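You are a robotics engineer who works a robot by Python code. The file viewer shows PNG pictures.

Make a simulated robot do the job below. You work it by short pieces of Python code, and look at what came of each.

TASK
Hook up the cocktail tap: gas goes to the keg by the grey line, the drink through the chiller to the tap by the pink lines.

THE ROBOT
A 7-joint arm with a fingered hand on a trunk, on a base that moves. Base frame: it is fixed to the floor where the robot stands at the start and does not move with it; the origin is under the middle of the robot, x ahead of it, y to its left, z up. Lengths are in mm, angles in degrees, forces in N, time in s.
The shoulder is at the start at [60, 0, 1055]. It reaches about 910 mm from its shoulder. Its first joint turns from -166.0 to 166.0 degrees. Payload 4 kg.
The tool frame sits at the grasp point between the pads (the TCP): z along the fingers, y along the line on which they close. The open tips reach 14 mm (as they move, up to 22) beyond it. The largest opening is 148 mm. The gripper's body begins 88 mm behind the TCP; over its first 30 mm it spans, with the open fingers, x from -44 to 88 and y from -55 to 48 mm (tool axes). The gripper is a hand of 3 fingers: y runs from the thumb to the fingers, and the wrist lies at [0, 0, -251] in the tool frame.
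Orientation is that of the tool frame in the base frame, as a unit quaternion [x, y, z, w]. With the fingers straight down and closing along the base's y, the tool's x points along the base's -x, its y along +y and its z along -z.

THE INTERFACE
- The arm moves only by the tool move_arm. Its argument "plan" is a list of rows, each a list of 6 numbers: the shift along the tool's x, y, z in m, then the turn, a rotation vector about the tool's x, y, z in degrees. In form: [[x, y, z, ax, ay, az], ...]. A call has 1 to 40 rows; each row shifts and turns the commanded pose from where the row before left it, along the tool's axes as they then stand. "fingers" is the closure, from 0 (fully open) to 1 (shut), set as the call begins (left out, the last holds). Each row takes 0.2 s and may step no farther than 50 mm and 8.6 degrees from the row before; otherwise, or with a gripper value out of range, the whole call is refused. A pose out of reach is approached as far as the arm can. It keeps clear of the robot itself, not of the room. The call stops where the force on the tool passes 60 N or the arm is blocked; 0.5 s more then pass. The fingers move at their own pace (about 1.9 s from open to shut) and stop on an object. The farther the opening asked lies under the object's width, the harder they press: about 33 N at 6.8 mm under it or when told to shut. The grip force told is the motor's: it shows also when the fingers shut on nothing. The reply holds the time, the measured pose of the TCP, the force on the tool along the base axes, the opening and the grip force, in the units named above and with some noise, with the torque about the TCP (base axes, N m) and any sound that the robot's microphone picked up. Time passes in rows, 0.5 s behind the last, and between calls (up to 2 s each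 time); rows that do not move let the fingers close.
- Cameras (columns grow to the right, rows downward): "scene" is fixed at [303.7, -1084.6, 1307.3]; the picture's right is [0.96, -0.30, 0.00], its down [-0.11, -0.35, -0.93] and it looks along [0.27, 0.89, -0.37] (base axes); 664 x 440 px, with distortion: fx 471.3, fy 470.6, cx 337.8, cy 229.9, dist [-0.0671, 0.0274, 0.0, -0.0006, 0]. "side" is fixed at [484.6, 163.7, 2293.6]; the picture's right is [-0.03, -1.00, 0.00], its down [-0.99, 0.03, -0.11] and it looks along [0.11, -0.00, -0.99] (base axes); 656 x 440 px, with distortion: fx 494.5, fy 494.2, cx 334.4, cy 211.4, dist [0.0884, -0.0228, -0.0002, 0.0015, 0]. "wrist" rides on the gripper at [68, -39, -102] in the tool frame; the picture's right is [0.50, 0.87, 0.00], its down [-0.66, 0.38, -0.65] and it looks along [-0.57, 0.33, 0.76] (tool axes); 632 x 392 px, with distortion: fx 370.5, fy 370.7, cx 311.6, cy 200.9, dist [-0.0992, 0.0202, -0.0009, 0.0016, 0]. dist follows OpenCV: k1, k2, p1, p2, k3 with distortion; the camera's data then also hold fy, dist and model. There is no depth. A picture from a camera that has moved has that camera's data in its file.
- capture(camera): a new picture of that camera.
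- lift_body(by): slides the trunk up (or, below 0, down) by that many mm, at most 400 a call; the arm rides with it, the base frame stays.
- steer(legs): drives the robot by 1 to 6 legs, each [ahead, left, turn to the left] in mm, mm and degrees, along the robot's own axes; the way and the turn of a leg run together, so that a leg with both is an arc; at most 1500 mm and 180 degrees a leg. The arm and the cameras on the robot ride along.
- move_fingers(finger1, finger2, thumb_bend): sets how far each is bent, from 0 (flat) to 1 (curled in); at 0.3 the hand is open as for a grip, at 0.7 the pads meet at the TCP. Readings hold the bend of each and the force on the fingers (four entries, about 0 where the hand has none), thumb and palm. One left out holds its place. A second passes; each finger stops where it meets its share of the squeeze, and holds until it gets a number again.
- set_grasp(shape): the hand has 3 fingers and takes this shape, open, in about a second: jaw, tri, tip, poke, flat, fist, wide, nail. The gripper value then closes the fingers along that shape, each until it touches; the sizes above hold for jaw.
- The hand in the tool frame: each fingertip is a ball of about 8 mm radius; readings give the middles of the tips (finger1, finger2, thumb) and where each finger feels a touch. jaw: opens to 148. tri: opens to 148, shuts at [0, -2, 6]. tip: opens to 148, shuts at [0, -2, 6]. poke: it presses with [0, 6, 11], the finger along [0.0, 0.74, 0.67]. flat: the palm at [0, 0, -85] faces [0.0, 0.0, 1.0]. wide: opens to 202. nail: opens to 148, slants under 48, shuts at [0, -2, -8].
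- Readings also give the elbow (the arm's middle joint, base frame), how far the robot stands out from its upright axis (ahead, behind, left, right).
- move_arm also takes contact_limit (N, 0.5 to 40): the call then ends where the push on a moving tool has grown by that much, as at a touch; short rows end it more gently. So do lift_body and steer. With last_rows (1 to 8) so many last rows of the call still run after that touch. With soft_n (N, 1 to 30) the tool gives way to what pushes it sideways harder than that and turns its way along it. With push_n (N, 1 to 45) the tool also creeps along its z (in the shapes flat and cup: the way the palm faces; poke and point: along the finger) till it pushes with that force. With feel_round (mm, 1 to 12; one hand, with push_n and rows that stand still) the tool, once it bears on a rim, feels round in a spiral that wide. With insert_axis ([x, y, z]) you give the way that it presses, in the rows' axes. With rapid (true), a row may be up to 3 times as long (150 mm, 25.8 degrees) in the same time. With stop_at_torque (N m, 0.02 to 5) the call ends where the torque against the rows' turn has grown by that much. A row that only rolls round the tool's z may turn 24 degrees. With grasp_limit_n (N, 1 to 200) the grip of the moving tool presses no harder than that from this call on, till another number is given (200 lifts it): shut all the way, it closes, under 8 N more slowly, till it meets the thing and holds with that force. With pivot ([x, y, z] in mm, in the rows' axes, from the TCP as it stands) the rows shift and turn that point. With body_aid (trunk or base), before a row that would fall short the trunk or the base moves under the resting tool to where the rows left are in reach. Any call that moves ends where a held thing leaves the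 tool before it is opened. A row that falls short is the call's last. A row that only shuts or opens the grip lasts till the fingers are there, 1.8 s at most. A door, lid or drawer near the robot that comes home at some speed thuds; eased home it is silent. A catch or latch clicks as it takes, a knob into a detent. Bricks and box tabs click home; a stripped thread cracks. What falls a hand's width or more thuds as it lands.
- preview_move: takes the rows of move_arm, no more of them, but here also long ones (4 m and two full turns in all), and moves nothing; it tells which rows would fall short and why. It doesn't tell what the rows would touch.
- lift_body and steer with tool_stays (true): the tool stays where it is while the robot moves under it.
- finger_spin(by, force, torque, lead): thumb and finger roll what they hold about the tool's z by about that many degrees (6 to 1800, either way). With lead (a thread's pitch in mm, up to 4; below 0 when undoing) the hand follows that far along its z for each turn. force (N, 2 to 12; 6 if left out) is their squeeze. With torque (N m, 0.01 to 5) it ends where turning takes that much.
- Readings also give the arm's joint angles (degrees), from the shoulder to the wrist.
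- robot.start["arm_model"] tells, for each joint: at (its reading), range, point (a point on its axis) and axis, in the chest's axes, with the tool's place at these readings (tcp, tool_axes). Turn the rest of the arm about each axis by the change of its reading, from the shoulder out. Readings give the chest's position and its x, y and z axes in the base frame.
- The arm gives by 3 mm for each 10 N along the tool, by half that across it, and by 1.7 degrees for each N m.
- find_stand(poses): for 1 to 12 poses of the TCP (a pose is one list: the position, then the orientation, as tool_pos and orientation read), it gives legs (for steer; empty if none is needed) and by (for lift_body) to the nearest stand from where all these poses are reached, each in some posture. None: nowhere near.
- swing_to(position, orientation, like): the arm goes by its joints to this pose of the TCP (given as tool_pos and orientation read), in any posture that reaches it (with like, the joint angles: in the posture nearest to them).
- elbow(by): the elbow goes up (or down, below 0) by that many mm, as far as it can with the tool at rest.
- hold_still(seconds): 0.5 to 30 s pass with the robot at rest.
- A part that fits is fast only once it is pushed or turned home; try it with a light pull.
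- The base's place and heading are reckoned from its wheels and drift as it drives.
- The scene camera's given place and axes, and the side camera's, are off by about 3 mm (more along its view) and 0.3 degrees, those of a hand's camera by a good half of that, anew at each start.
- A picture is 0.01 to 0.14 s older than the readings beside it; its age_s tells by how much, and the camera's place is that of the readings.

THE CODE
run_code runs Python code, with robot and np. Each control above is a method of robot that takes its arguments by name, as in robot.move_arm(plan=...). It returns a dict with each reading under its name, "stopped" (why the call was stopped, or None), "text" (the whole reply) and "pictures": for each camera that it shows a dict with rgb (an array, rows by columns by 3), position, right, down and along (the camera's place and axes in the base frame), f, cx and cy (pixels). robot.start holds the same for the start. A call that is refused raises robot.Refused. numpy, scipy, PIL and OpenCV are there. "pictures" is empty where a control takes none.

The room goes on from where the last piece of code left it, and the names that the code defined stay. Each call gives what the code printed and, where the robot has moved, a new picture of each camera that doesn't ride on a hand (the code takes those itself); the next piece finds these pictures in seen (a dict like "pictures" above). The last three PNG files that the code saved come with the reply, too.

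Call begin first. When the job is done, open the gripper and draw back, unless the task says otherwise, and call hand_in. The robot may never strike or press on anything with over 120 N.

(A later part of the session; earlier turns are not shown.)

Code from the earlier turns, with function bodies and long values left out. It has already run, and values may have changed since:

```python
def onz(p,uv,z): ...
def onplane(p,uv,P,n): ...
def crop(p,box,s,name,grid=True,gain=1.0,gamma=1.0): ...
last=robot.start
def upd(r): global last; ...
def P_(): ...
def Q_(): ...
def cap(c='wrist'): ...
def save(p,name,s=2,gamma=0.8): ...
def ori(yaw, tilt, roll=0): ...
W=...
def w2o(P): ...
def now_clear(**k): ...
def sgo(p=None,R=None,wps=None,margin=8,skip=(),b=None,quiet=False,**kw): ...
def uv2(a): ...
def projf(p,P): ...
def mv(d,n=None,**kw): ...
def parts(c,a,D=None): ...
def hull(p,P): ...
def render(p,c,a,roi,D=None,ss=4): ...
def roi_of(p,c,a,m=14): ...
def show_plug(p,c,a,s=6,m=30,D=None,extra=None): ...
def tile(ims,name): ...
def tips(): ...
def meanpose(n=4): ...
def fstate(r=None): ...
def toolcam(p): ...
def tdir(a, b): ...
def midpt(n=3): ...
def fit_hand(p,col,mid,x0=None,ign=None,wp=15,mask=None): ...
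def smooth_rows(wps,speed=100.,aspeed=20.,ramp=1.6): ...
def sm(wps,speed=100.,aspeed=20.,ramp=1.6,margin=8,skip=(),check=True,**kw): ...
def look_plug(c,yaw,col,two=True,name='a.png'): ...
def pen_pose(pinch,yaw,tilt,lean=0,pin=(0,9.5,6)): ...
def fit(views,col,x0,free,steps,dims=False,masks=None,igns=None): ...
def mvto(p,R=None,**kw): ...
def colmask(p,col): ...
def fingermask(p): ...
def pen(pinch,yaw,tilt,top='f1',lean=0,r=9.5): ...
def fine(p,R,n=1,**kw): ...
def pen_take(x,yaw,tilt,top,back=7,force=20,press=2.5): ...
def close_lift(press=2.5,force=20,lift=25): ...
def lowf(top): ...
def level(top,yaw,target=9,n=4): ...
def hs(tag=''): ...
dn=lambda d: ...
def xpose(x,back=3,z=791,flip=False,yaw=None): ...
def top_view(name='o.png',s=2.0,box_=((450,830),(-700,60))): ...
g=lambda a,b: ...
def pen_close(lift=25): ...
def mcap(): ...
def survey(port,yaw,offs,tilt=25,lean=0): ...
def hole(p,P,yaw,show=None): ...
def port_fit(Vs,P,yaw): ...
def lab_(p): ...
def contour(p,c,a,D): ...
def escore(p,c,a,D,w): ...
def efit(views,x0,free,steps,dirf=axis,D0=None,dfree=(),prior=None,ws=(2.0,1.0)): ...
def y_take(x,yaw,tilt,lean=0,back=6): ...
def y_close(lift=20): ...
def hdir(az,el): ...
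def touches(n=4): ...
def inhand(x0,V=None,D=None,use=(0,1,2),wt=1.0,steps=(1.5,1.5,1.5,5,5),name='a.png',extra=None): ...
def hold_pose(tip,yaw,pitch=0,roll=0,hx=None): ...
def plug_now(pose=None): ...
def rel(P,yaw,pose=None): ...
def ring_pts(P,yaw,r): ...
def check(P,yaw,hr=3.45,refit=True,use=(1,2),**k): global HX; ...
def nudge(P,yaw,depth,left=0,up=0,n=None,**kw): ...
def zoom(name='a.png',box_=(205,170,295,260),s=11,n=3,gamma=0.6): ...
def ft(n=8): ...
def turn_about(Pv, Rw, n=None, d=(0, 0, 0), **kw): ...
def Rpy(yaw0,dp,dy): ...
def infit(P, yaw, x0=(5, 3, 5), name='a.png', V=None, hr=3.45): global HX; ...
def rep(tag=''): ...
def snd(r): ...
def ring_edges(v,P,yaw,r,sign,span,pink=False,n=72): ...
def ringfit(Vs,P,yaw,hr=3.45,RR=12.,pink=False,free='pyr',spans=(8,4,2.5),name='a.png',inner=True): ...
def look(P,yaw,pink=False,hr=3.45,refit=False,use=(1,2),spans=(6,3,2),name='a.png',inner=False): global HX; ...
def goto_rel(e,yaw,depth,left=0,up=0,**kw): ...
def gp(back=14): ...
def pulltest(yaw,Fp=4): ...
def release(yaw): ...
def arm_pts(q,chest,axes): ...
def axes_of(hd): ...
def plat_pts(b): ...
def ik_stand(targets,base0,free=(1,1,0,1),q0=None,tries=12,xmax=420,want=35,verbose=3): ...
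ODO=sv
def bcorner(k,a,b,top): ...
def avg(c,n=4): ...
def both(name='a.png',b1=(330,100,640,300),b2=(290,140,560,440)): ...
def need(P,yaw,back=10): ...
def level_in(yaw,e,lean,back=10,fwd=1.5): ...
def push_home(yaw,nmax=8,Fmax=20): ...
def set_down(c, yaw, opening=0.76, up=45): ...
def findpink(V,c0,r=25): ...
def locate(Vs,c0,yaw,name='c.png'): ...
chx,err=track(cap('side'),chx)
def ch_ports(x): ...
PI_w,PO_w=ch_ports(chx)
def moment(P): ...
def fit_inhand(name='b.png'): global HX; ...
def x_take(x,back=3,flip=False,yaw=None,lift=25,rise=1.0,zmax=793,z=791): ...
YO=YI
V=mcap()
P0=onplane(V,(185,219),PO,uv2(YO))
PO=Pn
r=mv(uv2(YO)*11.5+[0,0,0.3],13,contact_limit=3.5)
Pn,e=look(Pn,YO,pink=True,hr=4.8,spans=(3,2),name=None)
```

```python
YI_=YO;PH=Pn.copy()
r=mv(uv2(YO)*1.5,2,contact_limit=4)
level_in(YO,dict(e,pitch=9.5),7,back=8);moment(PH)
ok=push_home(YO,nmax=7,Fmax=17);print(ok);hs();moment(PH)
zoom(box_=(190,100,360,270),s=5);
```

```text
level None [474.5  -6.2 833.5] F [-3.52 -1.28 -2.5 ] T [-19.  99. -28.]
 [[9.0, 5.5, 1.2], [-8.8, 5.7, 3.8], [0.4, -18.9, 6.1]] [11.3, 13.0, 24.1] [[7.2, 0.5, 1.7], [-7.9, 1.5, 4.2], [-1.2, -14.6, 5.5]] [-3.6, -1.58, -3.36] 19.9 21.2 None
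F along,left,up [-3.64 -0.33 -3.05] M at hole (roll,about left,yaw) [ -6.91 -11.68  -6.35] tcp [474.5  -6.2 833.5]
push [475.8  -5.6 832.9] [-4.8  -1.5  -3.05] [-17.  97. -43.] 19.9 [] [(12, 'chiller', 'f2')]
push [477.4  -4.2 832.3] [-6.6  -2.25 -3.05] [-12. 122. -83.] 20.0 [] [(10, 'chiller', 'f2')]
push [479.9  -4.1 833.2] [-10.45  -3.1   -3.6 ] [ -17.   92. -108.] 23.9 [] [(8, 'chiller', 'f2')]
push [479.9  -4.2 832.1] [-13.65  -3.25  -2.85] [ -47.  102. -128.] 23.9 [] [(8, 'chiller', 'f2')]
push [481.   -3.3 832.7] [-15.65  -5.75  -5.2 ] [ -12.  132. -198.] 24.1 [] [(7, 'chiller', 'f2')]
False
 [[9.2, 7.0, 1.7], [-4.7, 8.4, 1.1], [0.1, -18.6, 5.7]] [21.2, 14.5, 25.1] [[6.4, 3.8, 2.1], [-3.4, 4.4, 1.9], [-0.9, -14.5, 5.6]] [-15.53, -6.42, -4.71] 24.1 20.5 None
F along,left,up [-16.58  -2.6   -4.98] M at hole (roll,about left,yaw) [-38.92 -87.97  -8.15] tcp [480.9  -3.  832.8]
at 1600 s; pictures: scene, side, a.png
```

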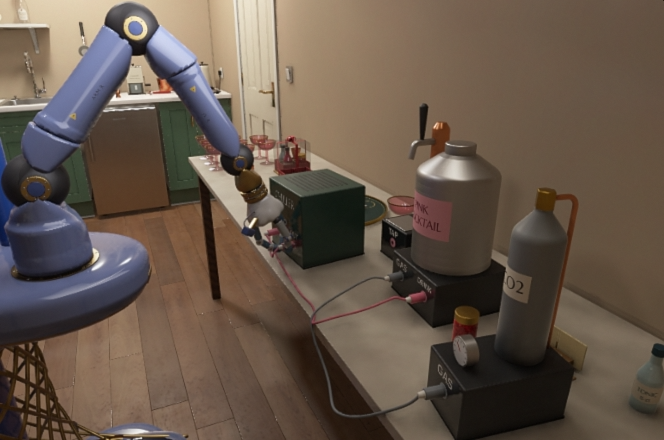

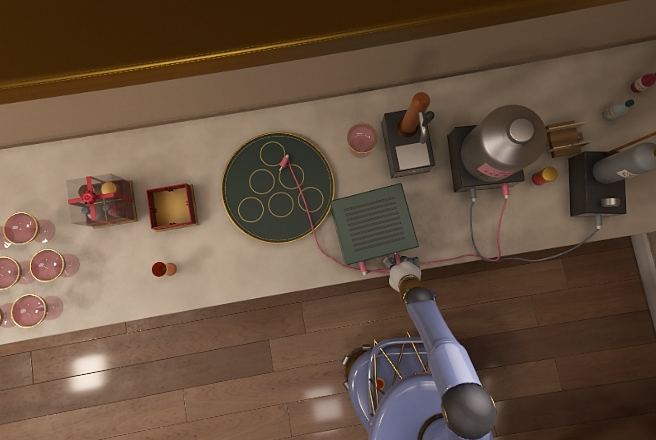

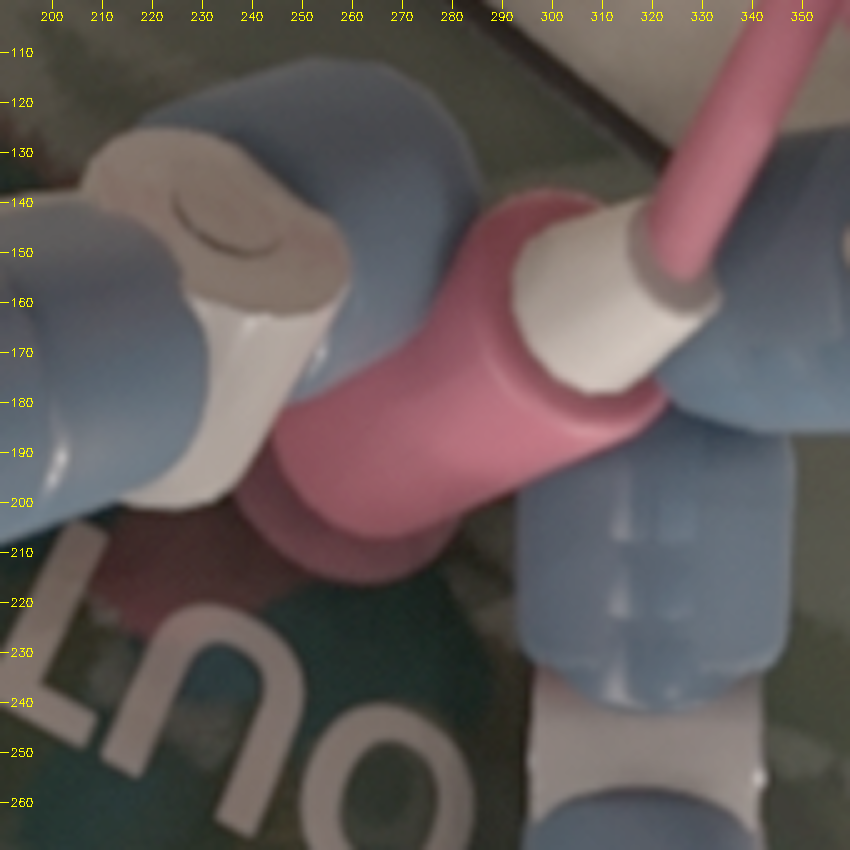

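```python
r=mv(uv2(YO+90)*-1+[0,0,-2],3);s_=snd(r);print(s_);moment(PH)
ok=bool(s_) or push_home(YO,nmax=3,Fmax=19);print(ok);hs();moment(PH)
zoom(box_=(190,100,360,270),s=5);
```

```text
[]
F along,left,up [-13.83   0.19  -2.48] M at hole (roll,about left,yaw) [-24.92 -34.11 -57.76] tcp [483.    -3.35 832.4 ]
push [486.   -3.  831.1] [-14.5   -3.15  -2.45] [ -27.   37. -108.] 24.1 ['heard: snap'] [(2, 'chiller', 'f2')]
True
 [[9.3, 5.0, 1.8], [-6.6, 7.9, 1.4], [0.1, -18.6, 5.7]] [18.5, 18.3, 28.6] [[5.8, 2.6, 1.8], [-5.0, 2.7, 2.0], [-1.2, -13.8, 4.7]] [-14.59, -3.03, -2.8] 24.1 21.4 None
F along,left,up [-14.88   0.16  -2.8 ] M at hole (roll,about left,yaw) [  4.65  -6.07 -46.81] tcp [486.1  -3.1 831.1]
at 1610 s; pictures: scene, side, a.png
```

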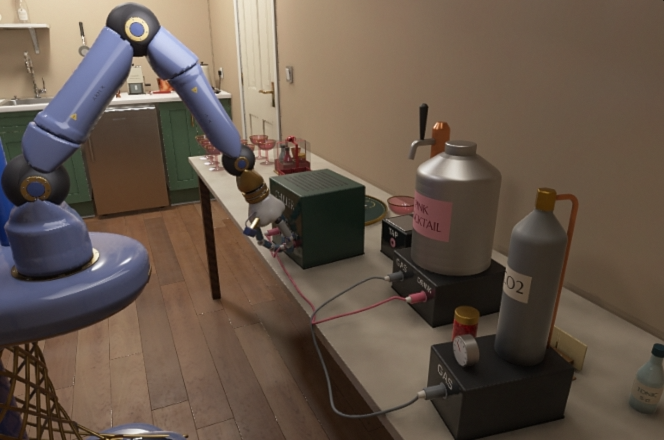

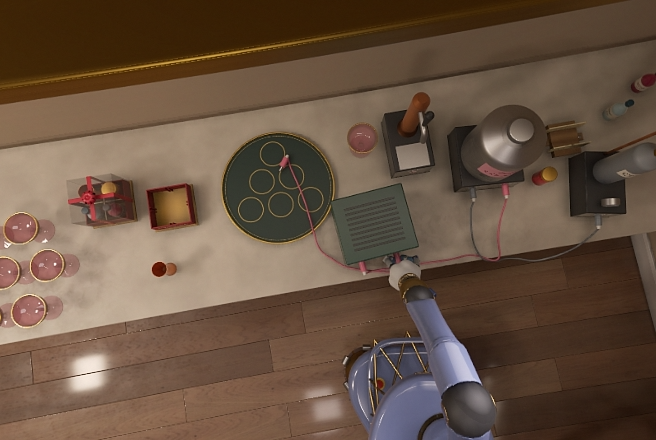

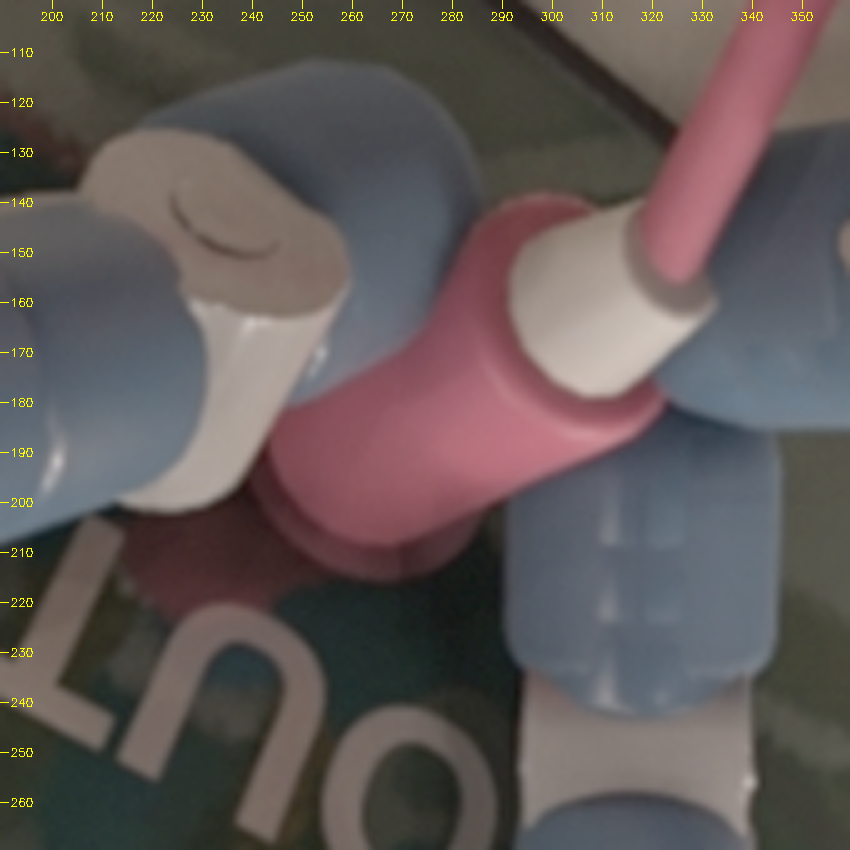

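```python
ok=pulltest(YO,3.5);print(ok)
if ok:
    release(YO);z0=zoom(None,(190,60,420,260),3.6)
    r=mv(-uv2(YO)*3+uv2(YO+90)*4+[0,0,16],5,contact_limit=3);print(r['stopped'],r['force'])
    r=mv(-uv2(YO)*15+uv2(YO+90)*10+[0,0,60],10,contact_limit=3);print(r['stopped'],r['force'])
    V=cap();tile([z0,crop(V,(0,0,632,392),1.8,None,gamma=0.8)],'a.png');both('b.png',(220,110,530,330),(200,140,470,440))
```

```text
home [] [-17.4, -5.6, -3.6]
   [486.   -3.9 831.1] [-13.95  -3.5   -2.75] []
   [485.7  -3.9 831.1] [-9.5  -3.95 -3.2 ] []
   [485.5  -3.9 831.1] [-6.5  -2.35 -2.75] []
   [484.   -2.8 831.9] [-2.6 -1.  -2. ] []
   [483.8  -2.9 831.8] [-0.9  -1.15 -1.35] []
   [484.2  -2.6 831.3] [ 2.45 -0.15 -1.75] []
   [483.7  -2.5 831.4] [ 5.85  0.   -2.15] []
True
back None [477.9  -4.6 832.7] F [ 1.85 -0.52  0.13] T [-2. -8.  5.]
 [[13.8, 7.9, 3.7], [-14.7, 9.7, 5.2], [0.4, -19.4, 6.0]] [0.1, 0.5, 1.7] [None, [-11.9, 3.7, 5.3], [-2.0, -12.9, 5.3]] [1.11, -1.39, -0.53] 2.9 22.1 None
back None [470.5  -6.5 833.1] F [0.22 0.12 0.5 ] T [-12. -21.  22.]
 [[20.1, 12.5, 6.2], [-20.2, 12.3, 5.9], [0.1, -23.3, 5.8]] [0.0, 0.0, 0.0] None [0.07, -0.45, 0.1] 0.0 30.1 None
None [0.1, -0.6, -0.5]
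None [0.2, -0.4, 0.3]
at 1631 s; pictures: scene, side, a.png, b.png
```

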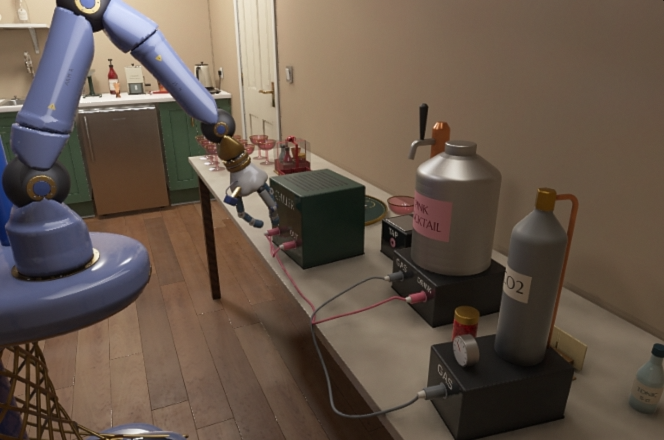

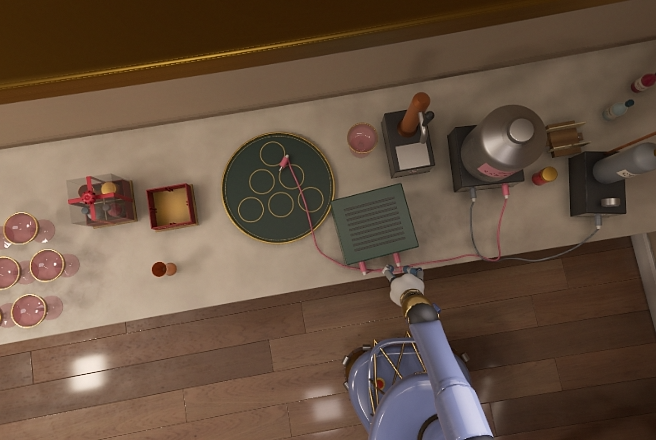

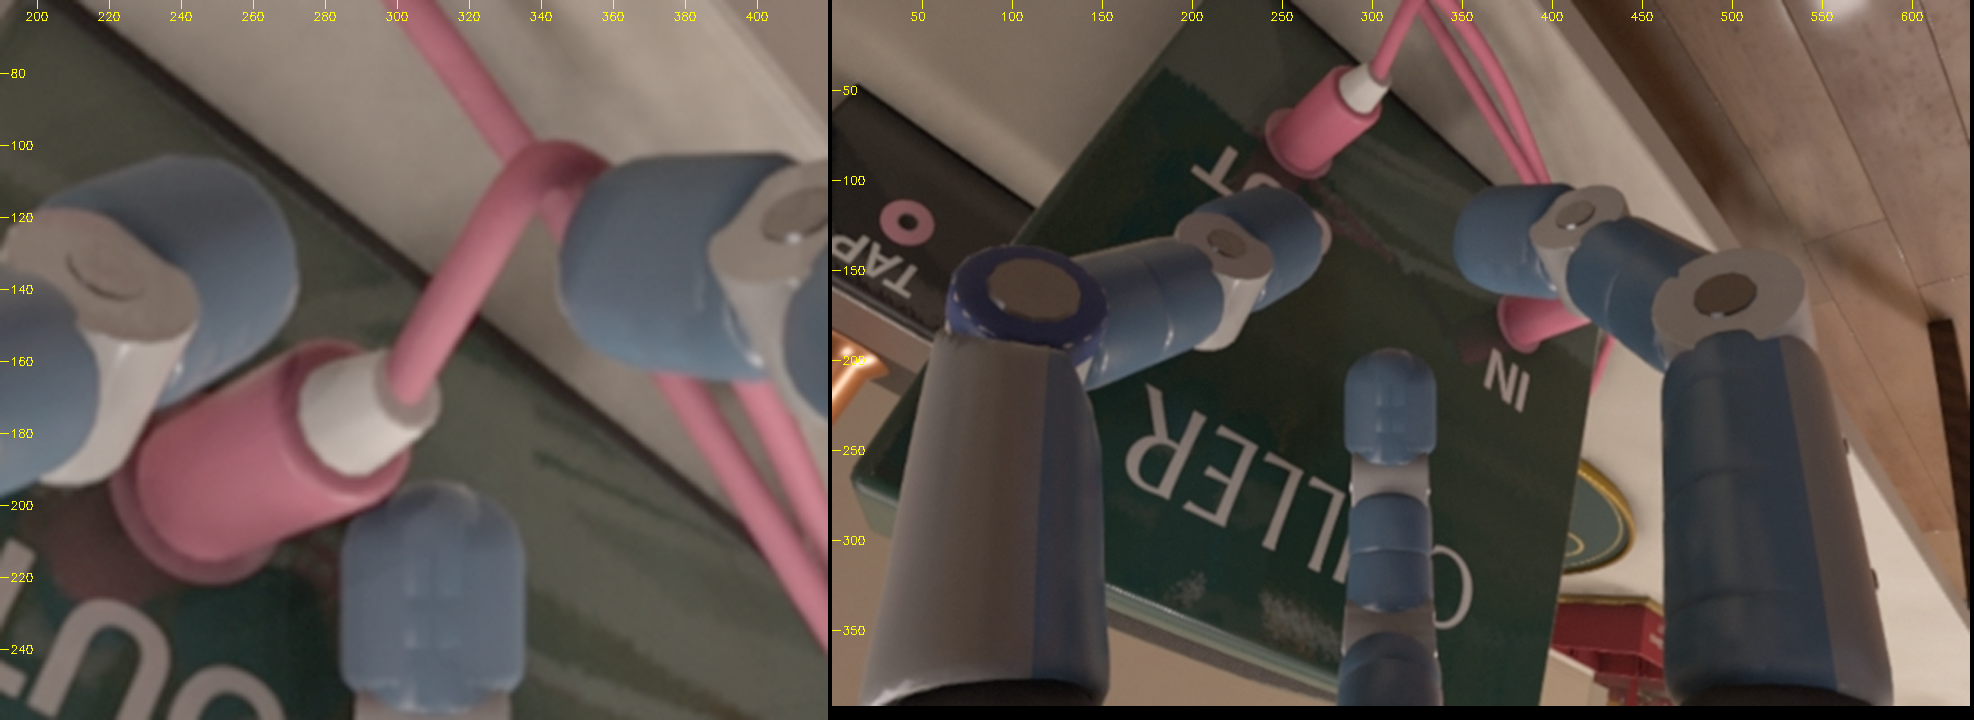

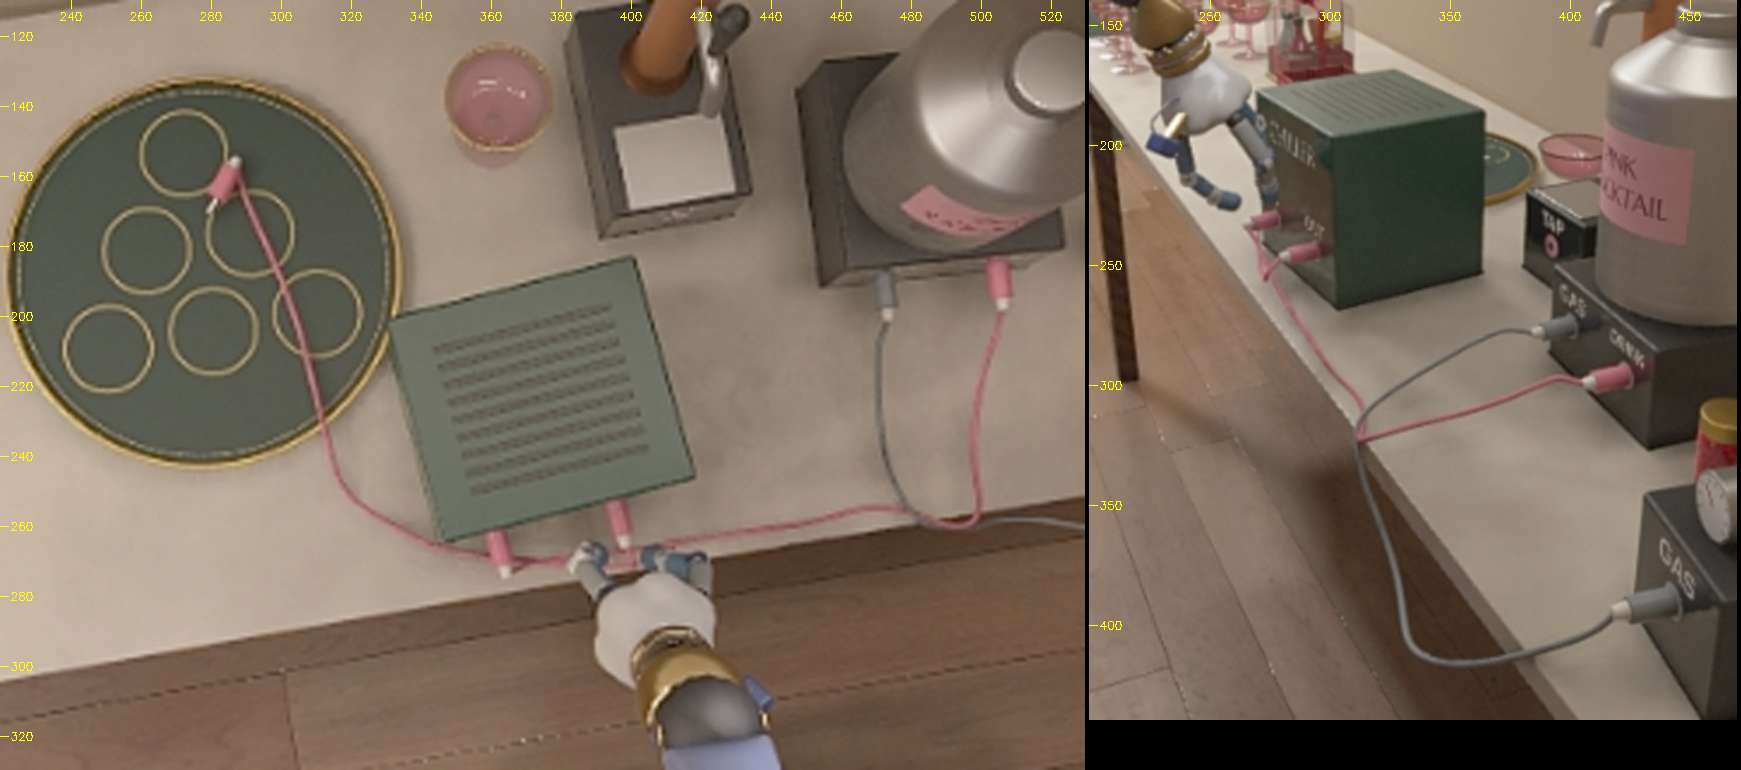

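```python
print(W.keys())
print(chx, ODO)
from PIL import Image
a=cap('side'); b=cap('scene')
Image.fromarray(a['rgb']).resize((1312,880),Image.LANCZOS).save('side.png')
Image.fromarray(b['rgb']).resize((1328,880),Image.LANCZOS).save('scene.png')
```

```text
K_ (p)
R_ (p)
ray (p, uv)
proj (p, X)
onz (p, uv, z)
onplane (p, uv, P, n)
tri (obs)
crop (p, box, s, name, grid=True, gain=1.0, gamma=1.0)
h (a, b)
A (x, y)
B (x, y)
ortho (p, z, xr, yr, s, name, gamma=0.7)
upd (r)
P_ ()
Q_ ()
brief (r=None)
rows_to (p0, R0, p1, R1, step=40, astep=7, n=None)
path_rows (wps, step=40, astep=7)
go (p=None, R=None, step=40, astep=7, quiet=False, wps=None, **kw)
prev (p=None, R=None, wps=None)
cap (c='wrist')
still (n=1, **kw)
save (p, name, s=2, gamma=0.8)
fk (q, chest=None, axes=None)
campose (c, look, up)
ori (yaw, tilt, roll=0)
side_view (s_, o, ex, ey, xr, yr, s)
box (cx, cy, sx, sy, yaw, z0, z1)
cyl (cx, cy, r, z0, z1)
sdf (o, P)
hand_spheres (b=(0.62, 0.62, 1.0))
o2w (P)
w2o (P)
clear (p, R, b=(0.62, 0.62, 1.0), q=None, skip=(), top=4, chest=None, axes=None)
now_clear (**k)
draw_world (p, name, s=2)
seg_clear (p1, R1, b=None, n=8, **k)
shoulder ()
wdist (p, R)
path_clear (wps, b=None, skip=(), n=8)
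sgo (p=None, R=None, wps=None, margin=8, skip=(), b=None, quiet=False, **kw)
least_squares (fun, x0, jac='2-point', bounds=(-inf, inf), method='trf', ftol=1e-08, xtol=1e-08, gtol=1e-08, x_scale=None, loss='linear', f_scale=1.0, diff_step=None, tr_solver=None, tr_options=None, jac_sparsity=None, max_nfev=None, verbose=0, args=(), kwargs=None, callback=None, workers=None)
uv2 (a)
minimize (fun, x0, args=(), method=None, jac=None, hess=None, hessp=None, bounds=None, constraints=(), tol=None, callback=None, options=None)
map_coordinates (input, coordinates, output=None, order=3, mode='constant', cval=0.0, prefilter=True)
gaussian_filter (input, sigma, order=0, output=None, mode='reflect', cval=0.0, truncate=4.0, *, radius=None, axes=None)
projf (p, P)
ch_pts (x)
feat (p)
samp (F, p, P)
track (p, x0)
mv (d, n=None, **kw)
corners (x)
gaps (x)
g (a, b)
plug_pose (pinch, yaw, tilt, lean=0, pin=None)
circ (c, a, r)
axis (yaw, pitch)
parts (c, a, D=None)
colmask (p, col)
hull (p, P)
render (p, c, a, roi, D=None, ss=4)
roi_of (p, c, a, m=14)
fit (views, col, x0, free, steps, dims=False, masks=None, igns=None)
show_plug (p, c, a, s=6, m=30, D=None, extra=None)
tile (ims, name)
tips ()
meanpose (n=4)
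fstate (r=None)
toolcam (p)
fingermask (p)
tdir (a, b)
midpt (n=3)
fit_hand (p, col, mid, x0=None, ign=None, wp=15, mask=None)
hold_pose (tip, yaw, pitch=0, roll=0, hx=None)
plug_now (pose=None)
smooth_rows (wps, speed=100.0, aspeed=20.0, ramp=1.6)
sm (wps, speed=100.0, aspeed=20.0, ramp=1.6, margin=8, skip=(), check=True, **kw)
look_plug (c, yaw, col, two=True, name='a.png')
pen_pose (pinch, yaw, tilt, lean=0, pin=(0, 9.5, 6))
mvto (p, R=None, **kw)
pen (pinch, yaw, tilt, top='f1', lean=0, r=9.5)
fine (p, R, n=1, **kw)
pen_take (x, yaw, tilt, top, back=7, force=20, press=2.5)
close_lift (press=2.5, force=20, lift=25)
lowf (top)
level (top, yaw, target=9, n=4)
hs (tag='')
dn (d)
y_take (x, yaw, tilt, lean=0, back=6)
y_close (lift=20)
xpose (x, back=3, z=791, flip=False, yaw=None)
top_view (name='o.png', s=2.0, box_=((450, 830), (-700, 60)))
pen_close (lift=25)
mcap ()
survey (port, yaw, offs, tilt=25, lean=0)
hole (p, P, yaw, show=None)
port_fit (Vs, P, yaw)
lab_ (p)
contour (p, c, a, D)
escore (p, c, a, D, w)
efit (views, x0, free, steps, dirf=<function axis at 0x7f132bdbff60>, D0=None, dfree=(), prior=None, ws=(2.0, 1.0))
hdir (az, el)
touches (n=4)
inhand (x0, V=None, D=None, use=(0, 1, 2), wt=1.0, steps=(1.5, 1.5, 1.5, 5, 5), name='a.png', extra=None)
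rel (P, yaw, pose=None)
ring_pts (P, yaw, r)
check (P, yaw, hr=3.45, refit=True, use=(1, 2), **k)
nudge (P, yaw, depth, left=0, up=0, n=None, **kw)
zoom (name='a.png', box_=(205, 170, 295, 260), s=11, n=3, gamma=0.6)
ft (n=8)
turn_about (Pv, Rw, n=None, d=(0, 0, 0), **kw)
Rpy (yaw0, dp, dy)
infit (P, yaw, x0=(5, 3, 5), name='a.png', V=None, hr=3.45)
gp (back=14)
rep (tag='')
snd (r)
ring_edges (v, P, yaw, r, sign, span, pink=False, n=72)
ringfit (Vs, P, yaw, hr=3.45, RR=12.0, pink=False, free='pyr', spans=(8, 4, 2.5), name='a.png', inner=True)
look (P, yaw, pink=False, hr=3.45, refit=False, use=(1, 2), spans=(6, 3, 2), name='a.png', inner=False)
goto_rel (e, yaw, depth, left=0, up=0, **kw)
pulltest (yaw, Fp=4)
release (yaw)
arm_pts (q, chest, axes)
axes_of (hd)
ik_stand (targets, base0, free=(1, 1, 0, 1), q0=None, tries=12, xmax=420, want=35, verbose=3)
plat_pts (b)
bcorner (k, a, b, top)
avg (c, n=4)
both (name='a.png', b1=(330, 100, 640, 300), b2=(290, 140, 560, 440))
need (P, yaw, back=10)
level_in (yaw, e, lean, back=10, fwd=1.5)
push_home (yaw, nmax=8, Fmax=20)
set_down (c, yaw, opening=0.76, up=45)
findpink (V, c0, r=25)
locate (Vs, c0, yaw, name='c.png')
ch_ports (x)
moment (P)
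fit_inhand (name='b.png')
dict_keys(['table', 'wall', 'chiller', 'tap', 'tapcol', 'spout', 'kegbase', 'keg', 'keg2', 'kegcap', 'co2base', 'co2', 'gauge', 'pipe', 'glass', 'tray', 'card', 'tonic', 'bitters', 'redbox', 'gift', 'jigger', 'jar', 'keg3', 'plugG', 'plugD', 'plugI'])
[598.9   56.28  12.75] [array([13.32, -7.95,  0.  ]), 0.0]
at 1631 s; pictures: side.png, scene.png
```

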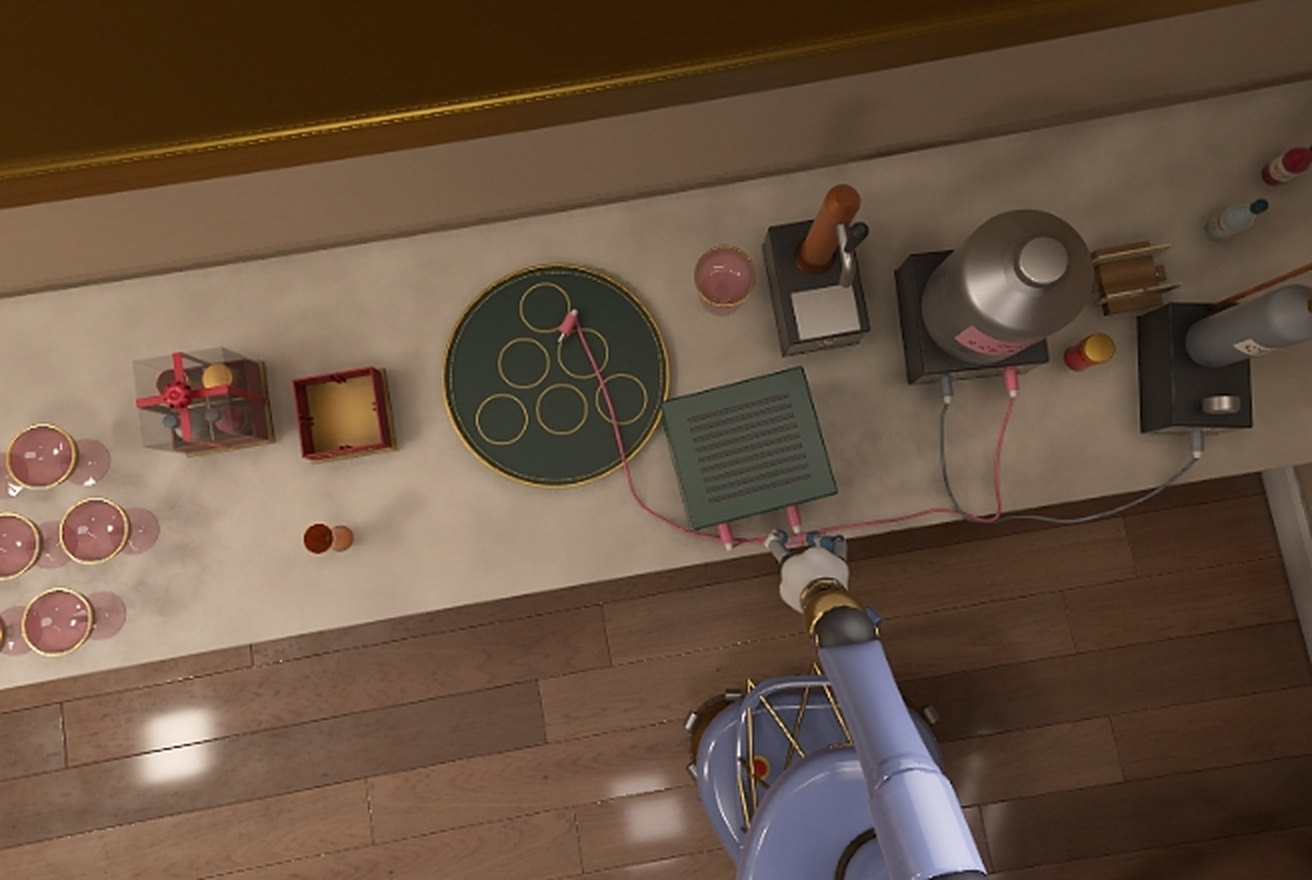

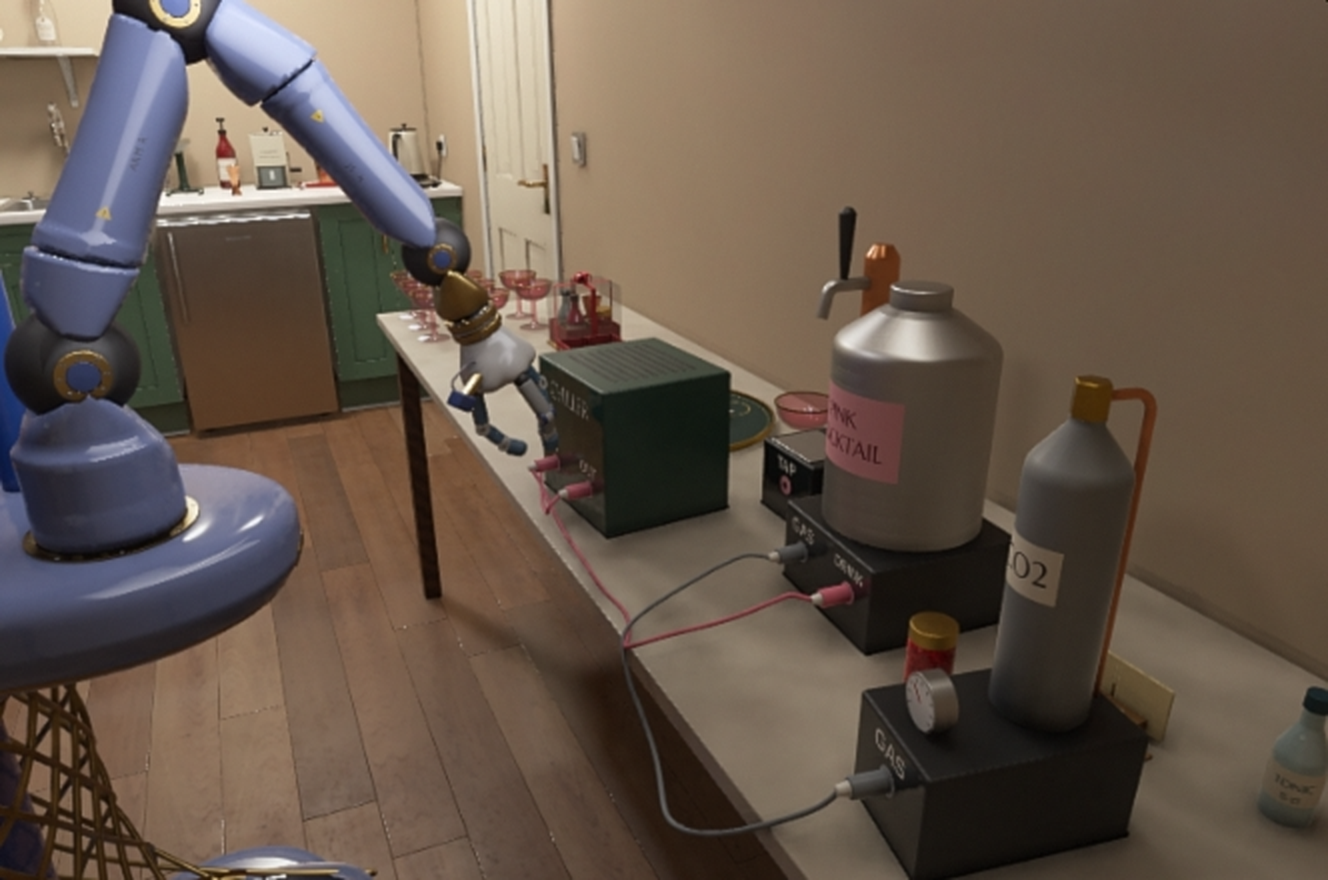

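```python
print(Q_().as_matrix().round(2))
p0=P_()
r=sm([(p0+[-15,0,60],None),(np.array([430,0,1020.]),ori(190,0,0))],speed=100)
r=upd(robot.lift_body(by=80));print(r['stopped'],P_(),r['chest position'])
r=sm([(np.array([420,-60,1080.]),ori(110,0,0)),(np.array([420,-100,1060.]),ori(30,0,0)),(np.array([420,-100,1060.]),ori(-26,0,0))],speed=100,aspeed=35)
print(last['robot x, y, heading'],last['stands out'])
```

```text
[[-0.82 -0.41  0.4 ]
 [-0.41  0.91  0.09]
 [-0.4  -0.09 -0.91]]
at [ 429.7    2.  1019. ] q [-26.4, 17.4, -15.4, 99.2, 4.8, 64.0, -89.6] path [(30, 'chiller', 'f2', 0.12), (88, 'plugI', 'f2tip', 0.12)] now [(63, 'chiller', 'f2tip'), (176, 'plugI', 'f2tip')]
None [ 429.6    1.3 1099.1] [-56.5, -108.6, 1146.2]
at [ 421.   -99.8 1059. ] q [-47.3, 26.4, -59.1, 107.9, 26.0, 60.7, 94.2] path [(114, 'chiller', 'f1tip', 1.75), (252, 'plugI', 'f1tip', 0.75)] now [(118, 'chiller', 'thtip'), (257, 'keg', 'cam')]
[-61.0, -108.7, 0.8] [585.0, 342.0, 333.0, 300.0]
at 1644 s; pictures: scene, side
```

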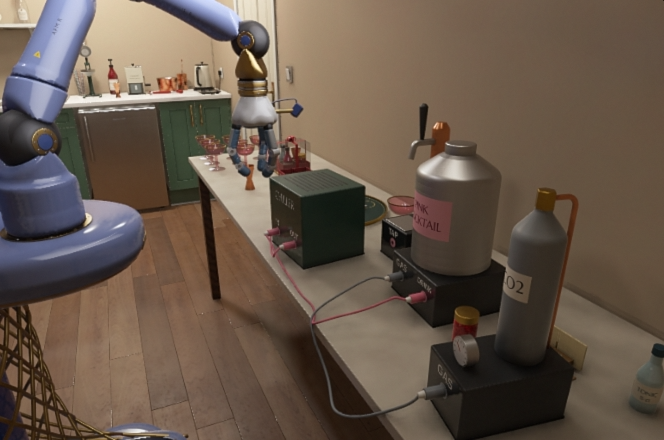

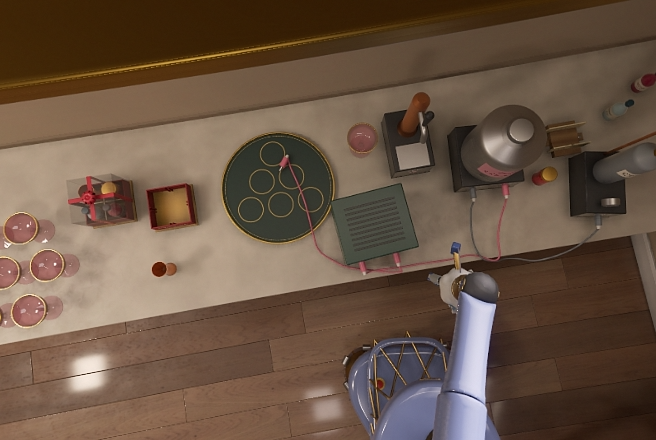

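```python
r=upd(robot.elbow(by=80));print(r['joint angles'],r['elbow'])
sd=avg('side',4);sc=avg('scene',4)
tile([crop(sd,(260,140,440,300),5,None,gamma=0.7),crop(sc,(240,190,380,350),5,None,gamma=0.7)],'a.png')
r=upd(robot.steer(legs=[[0,400,0],[215,0,0]]));print(r['stopped'],r['robot x, y, heading'],P_(),now_clear())
save(cap(),'b.png')
```

```text
[-34.0, 19.9, -40.6, 108.0, 15.1, 57.7, 103.5] [132.7, -47.3, 1455.1]
None [157.6, 297.8, 1.0] [ 630.9  305.8 1058.7] [(126, 'chiller', 'f1tip'), (240, 'tray', 'thtip'), (264, 'table', 'thtip'), (264, 'wall', 'cam')]
at 1650 s; pictures: scene, side, a.png, b.png
```

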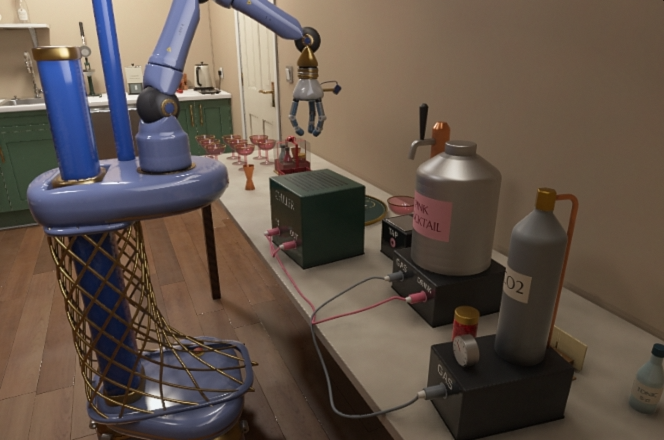

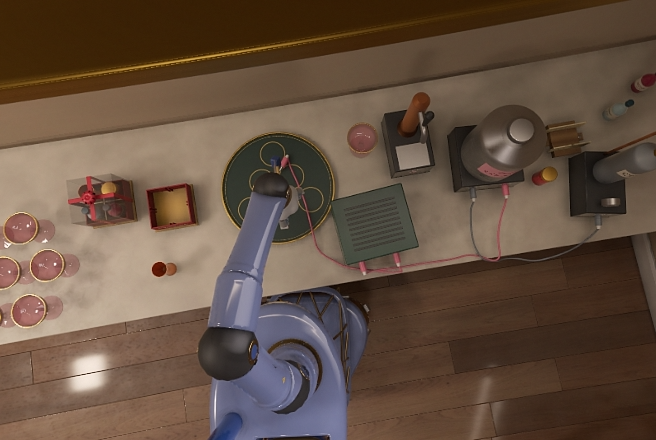

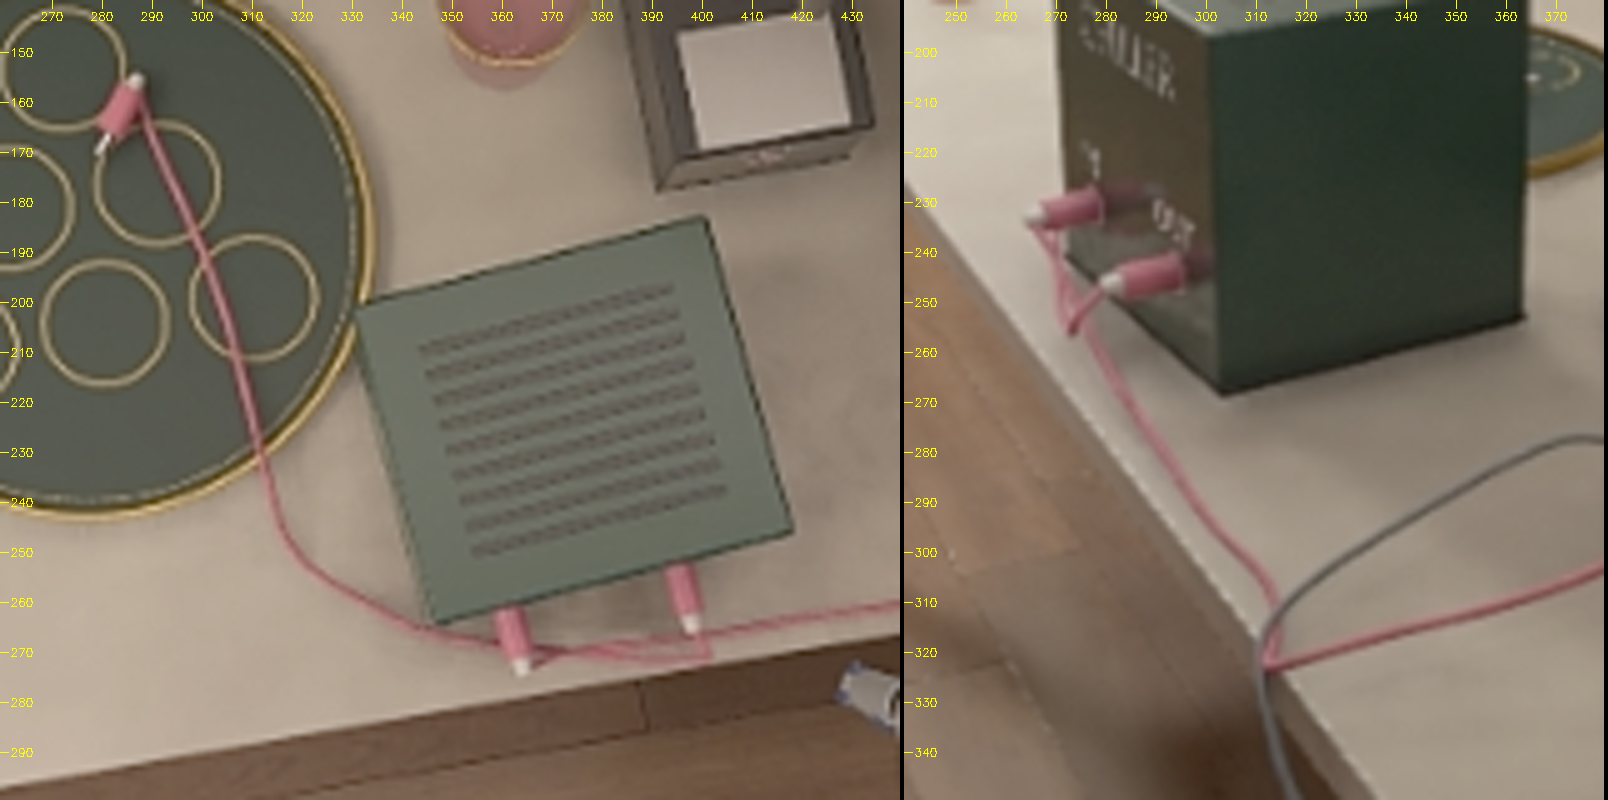

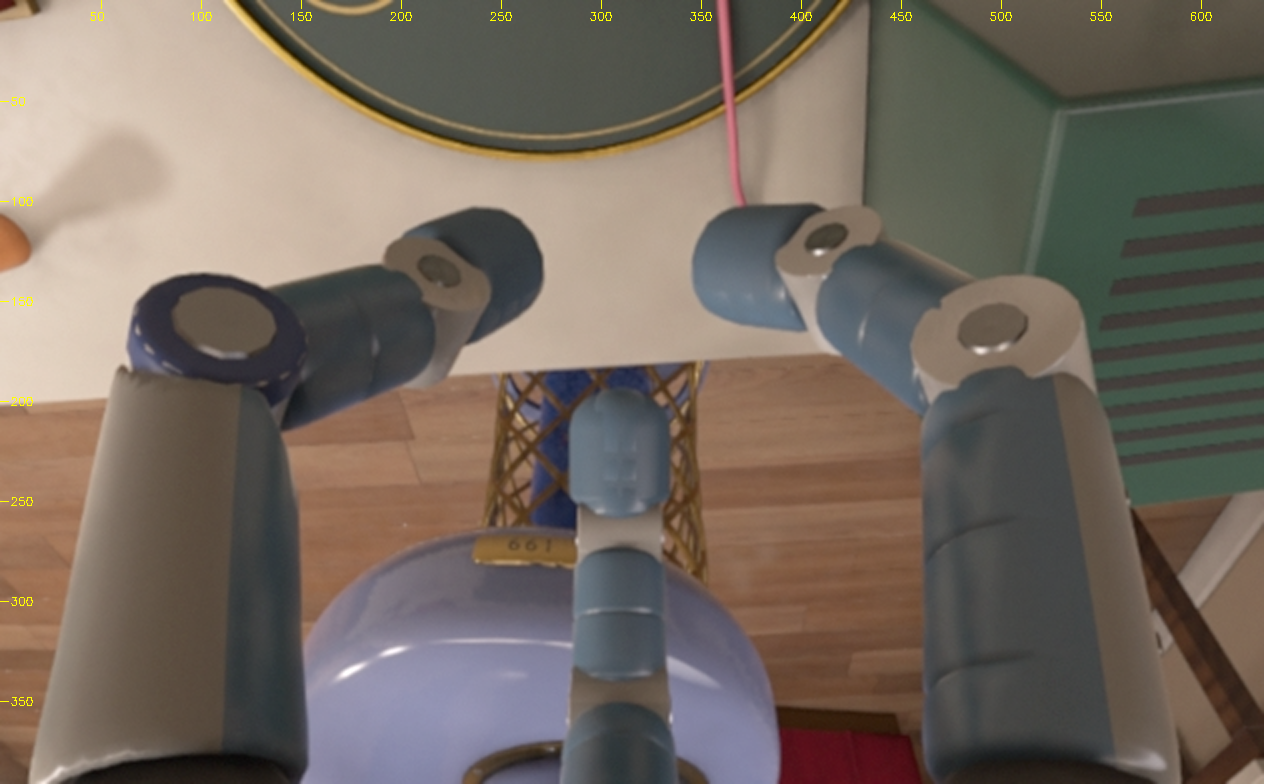

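```python
c0w=onz(sd,(284,161),795);print(c0w, onz(sd,(280,170),795),onz(sd,(287,155),795))
c0=w2o(c0w)
R=ori(-26,0,0)
r=sm([(c0+[0,0,110],R)],speed=100)
V1=mcap()
r=sm([(c0+[0,0,55],R)],speed=60)
V2=mcap()
save(V1,'a.png');save(V2,'b.png')
```

```text
[818.84 308.14 795.  ] [791.06 321.06 795.  ] [837.38 298.47 795.  ]
at [805.9 316.8 908.3] q [-16.2, 59.6, -29.3, 66.9, 29.4, 60.4, 101.5] path [(86, 'tray', 'f1tip', 1.0), (91, 'wall', 'cam', 1.0)] now [(89, 'tray', 'f2tip'), (91, 'wall', 'cam')]
at [805.6 316.5 848.1] q [-15.4, 65.5, -27.6, 66.2, 30.6, 55.1, 101.1] path [(31, 'tray', 'f1tip', 1.0), (55, 'table', 'f1tip', 1.0)] now [(29, 'tray', 'thtip'), (53, 'table', 'thtip')]
at 1659 s; pictures: scene, side, a.png, b.png
```

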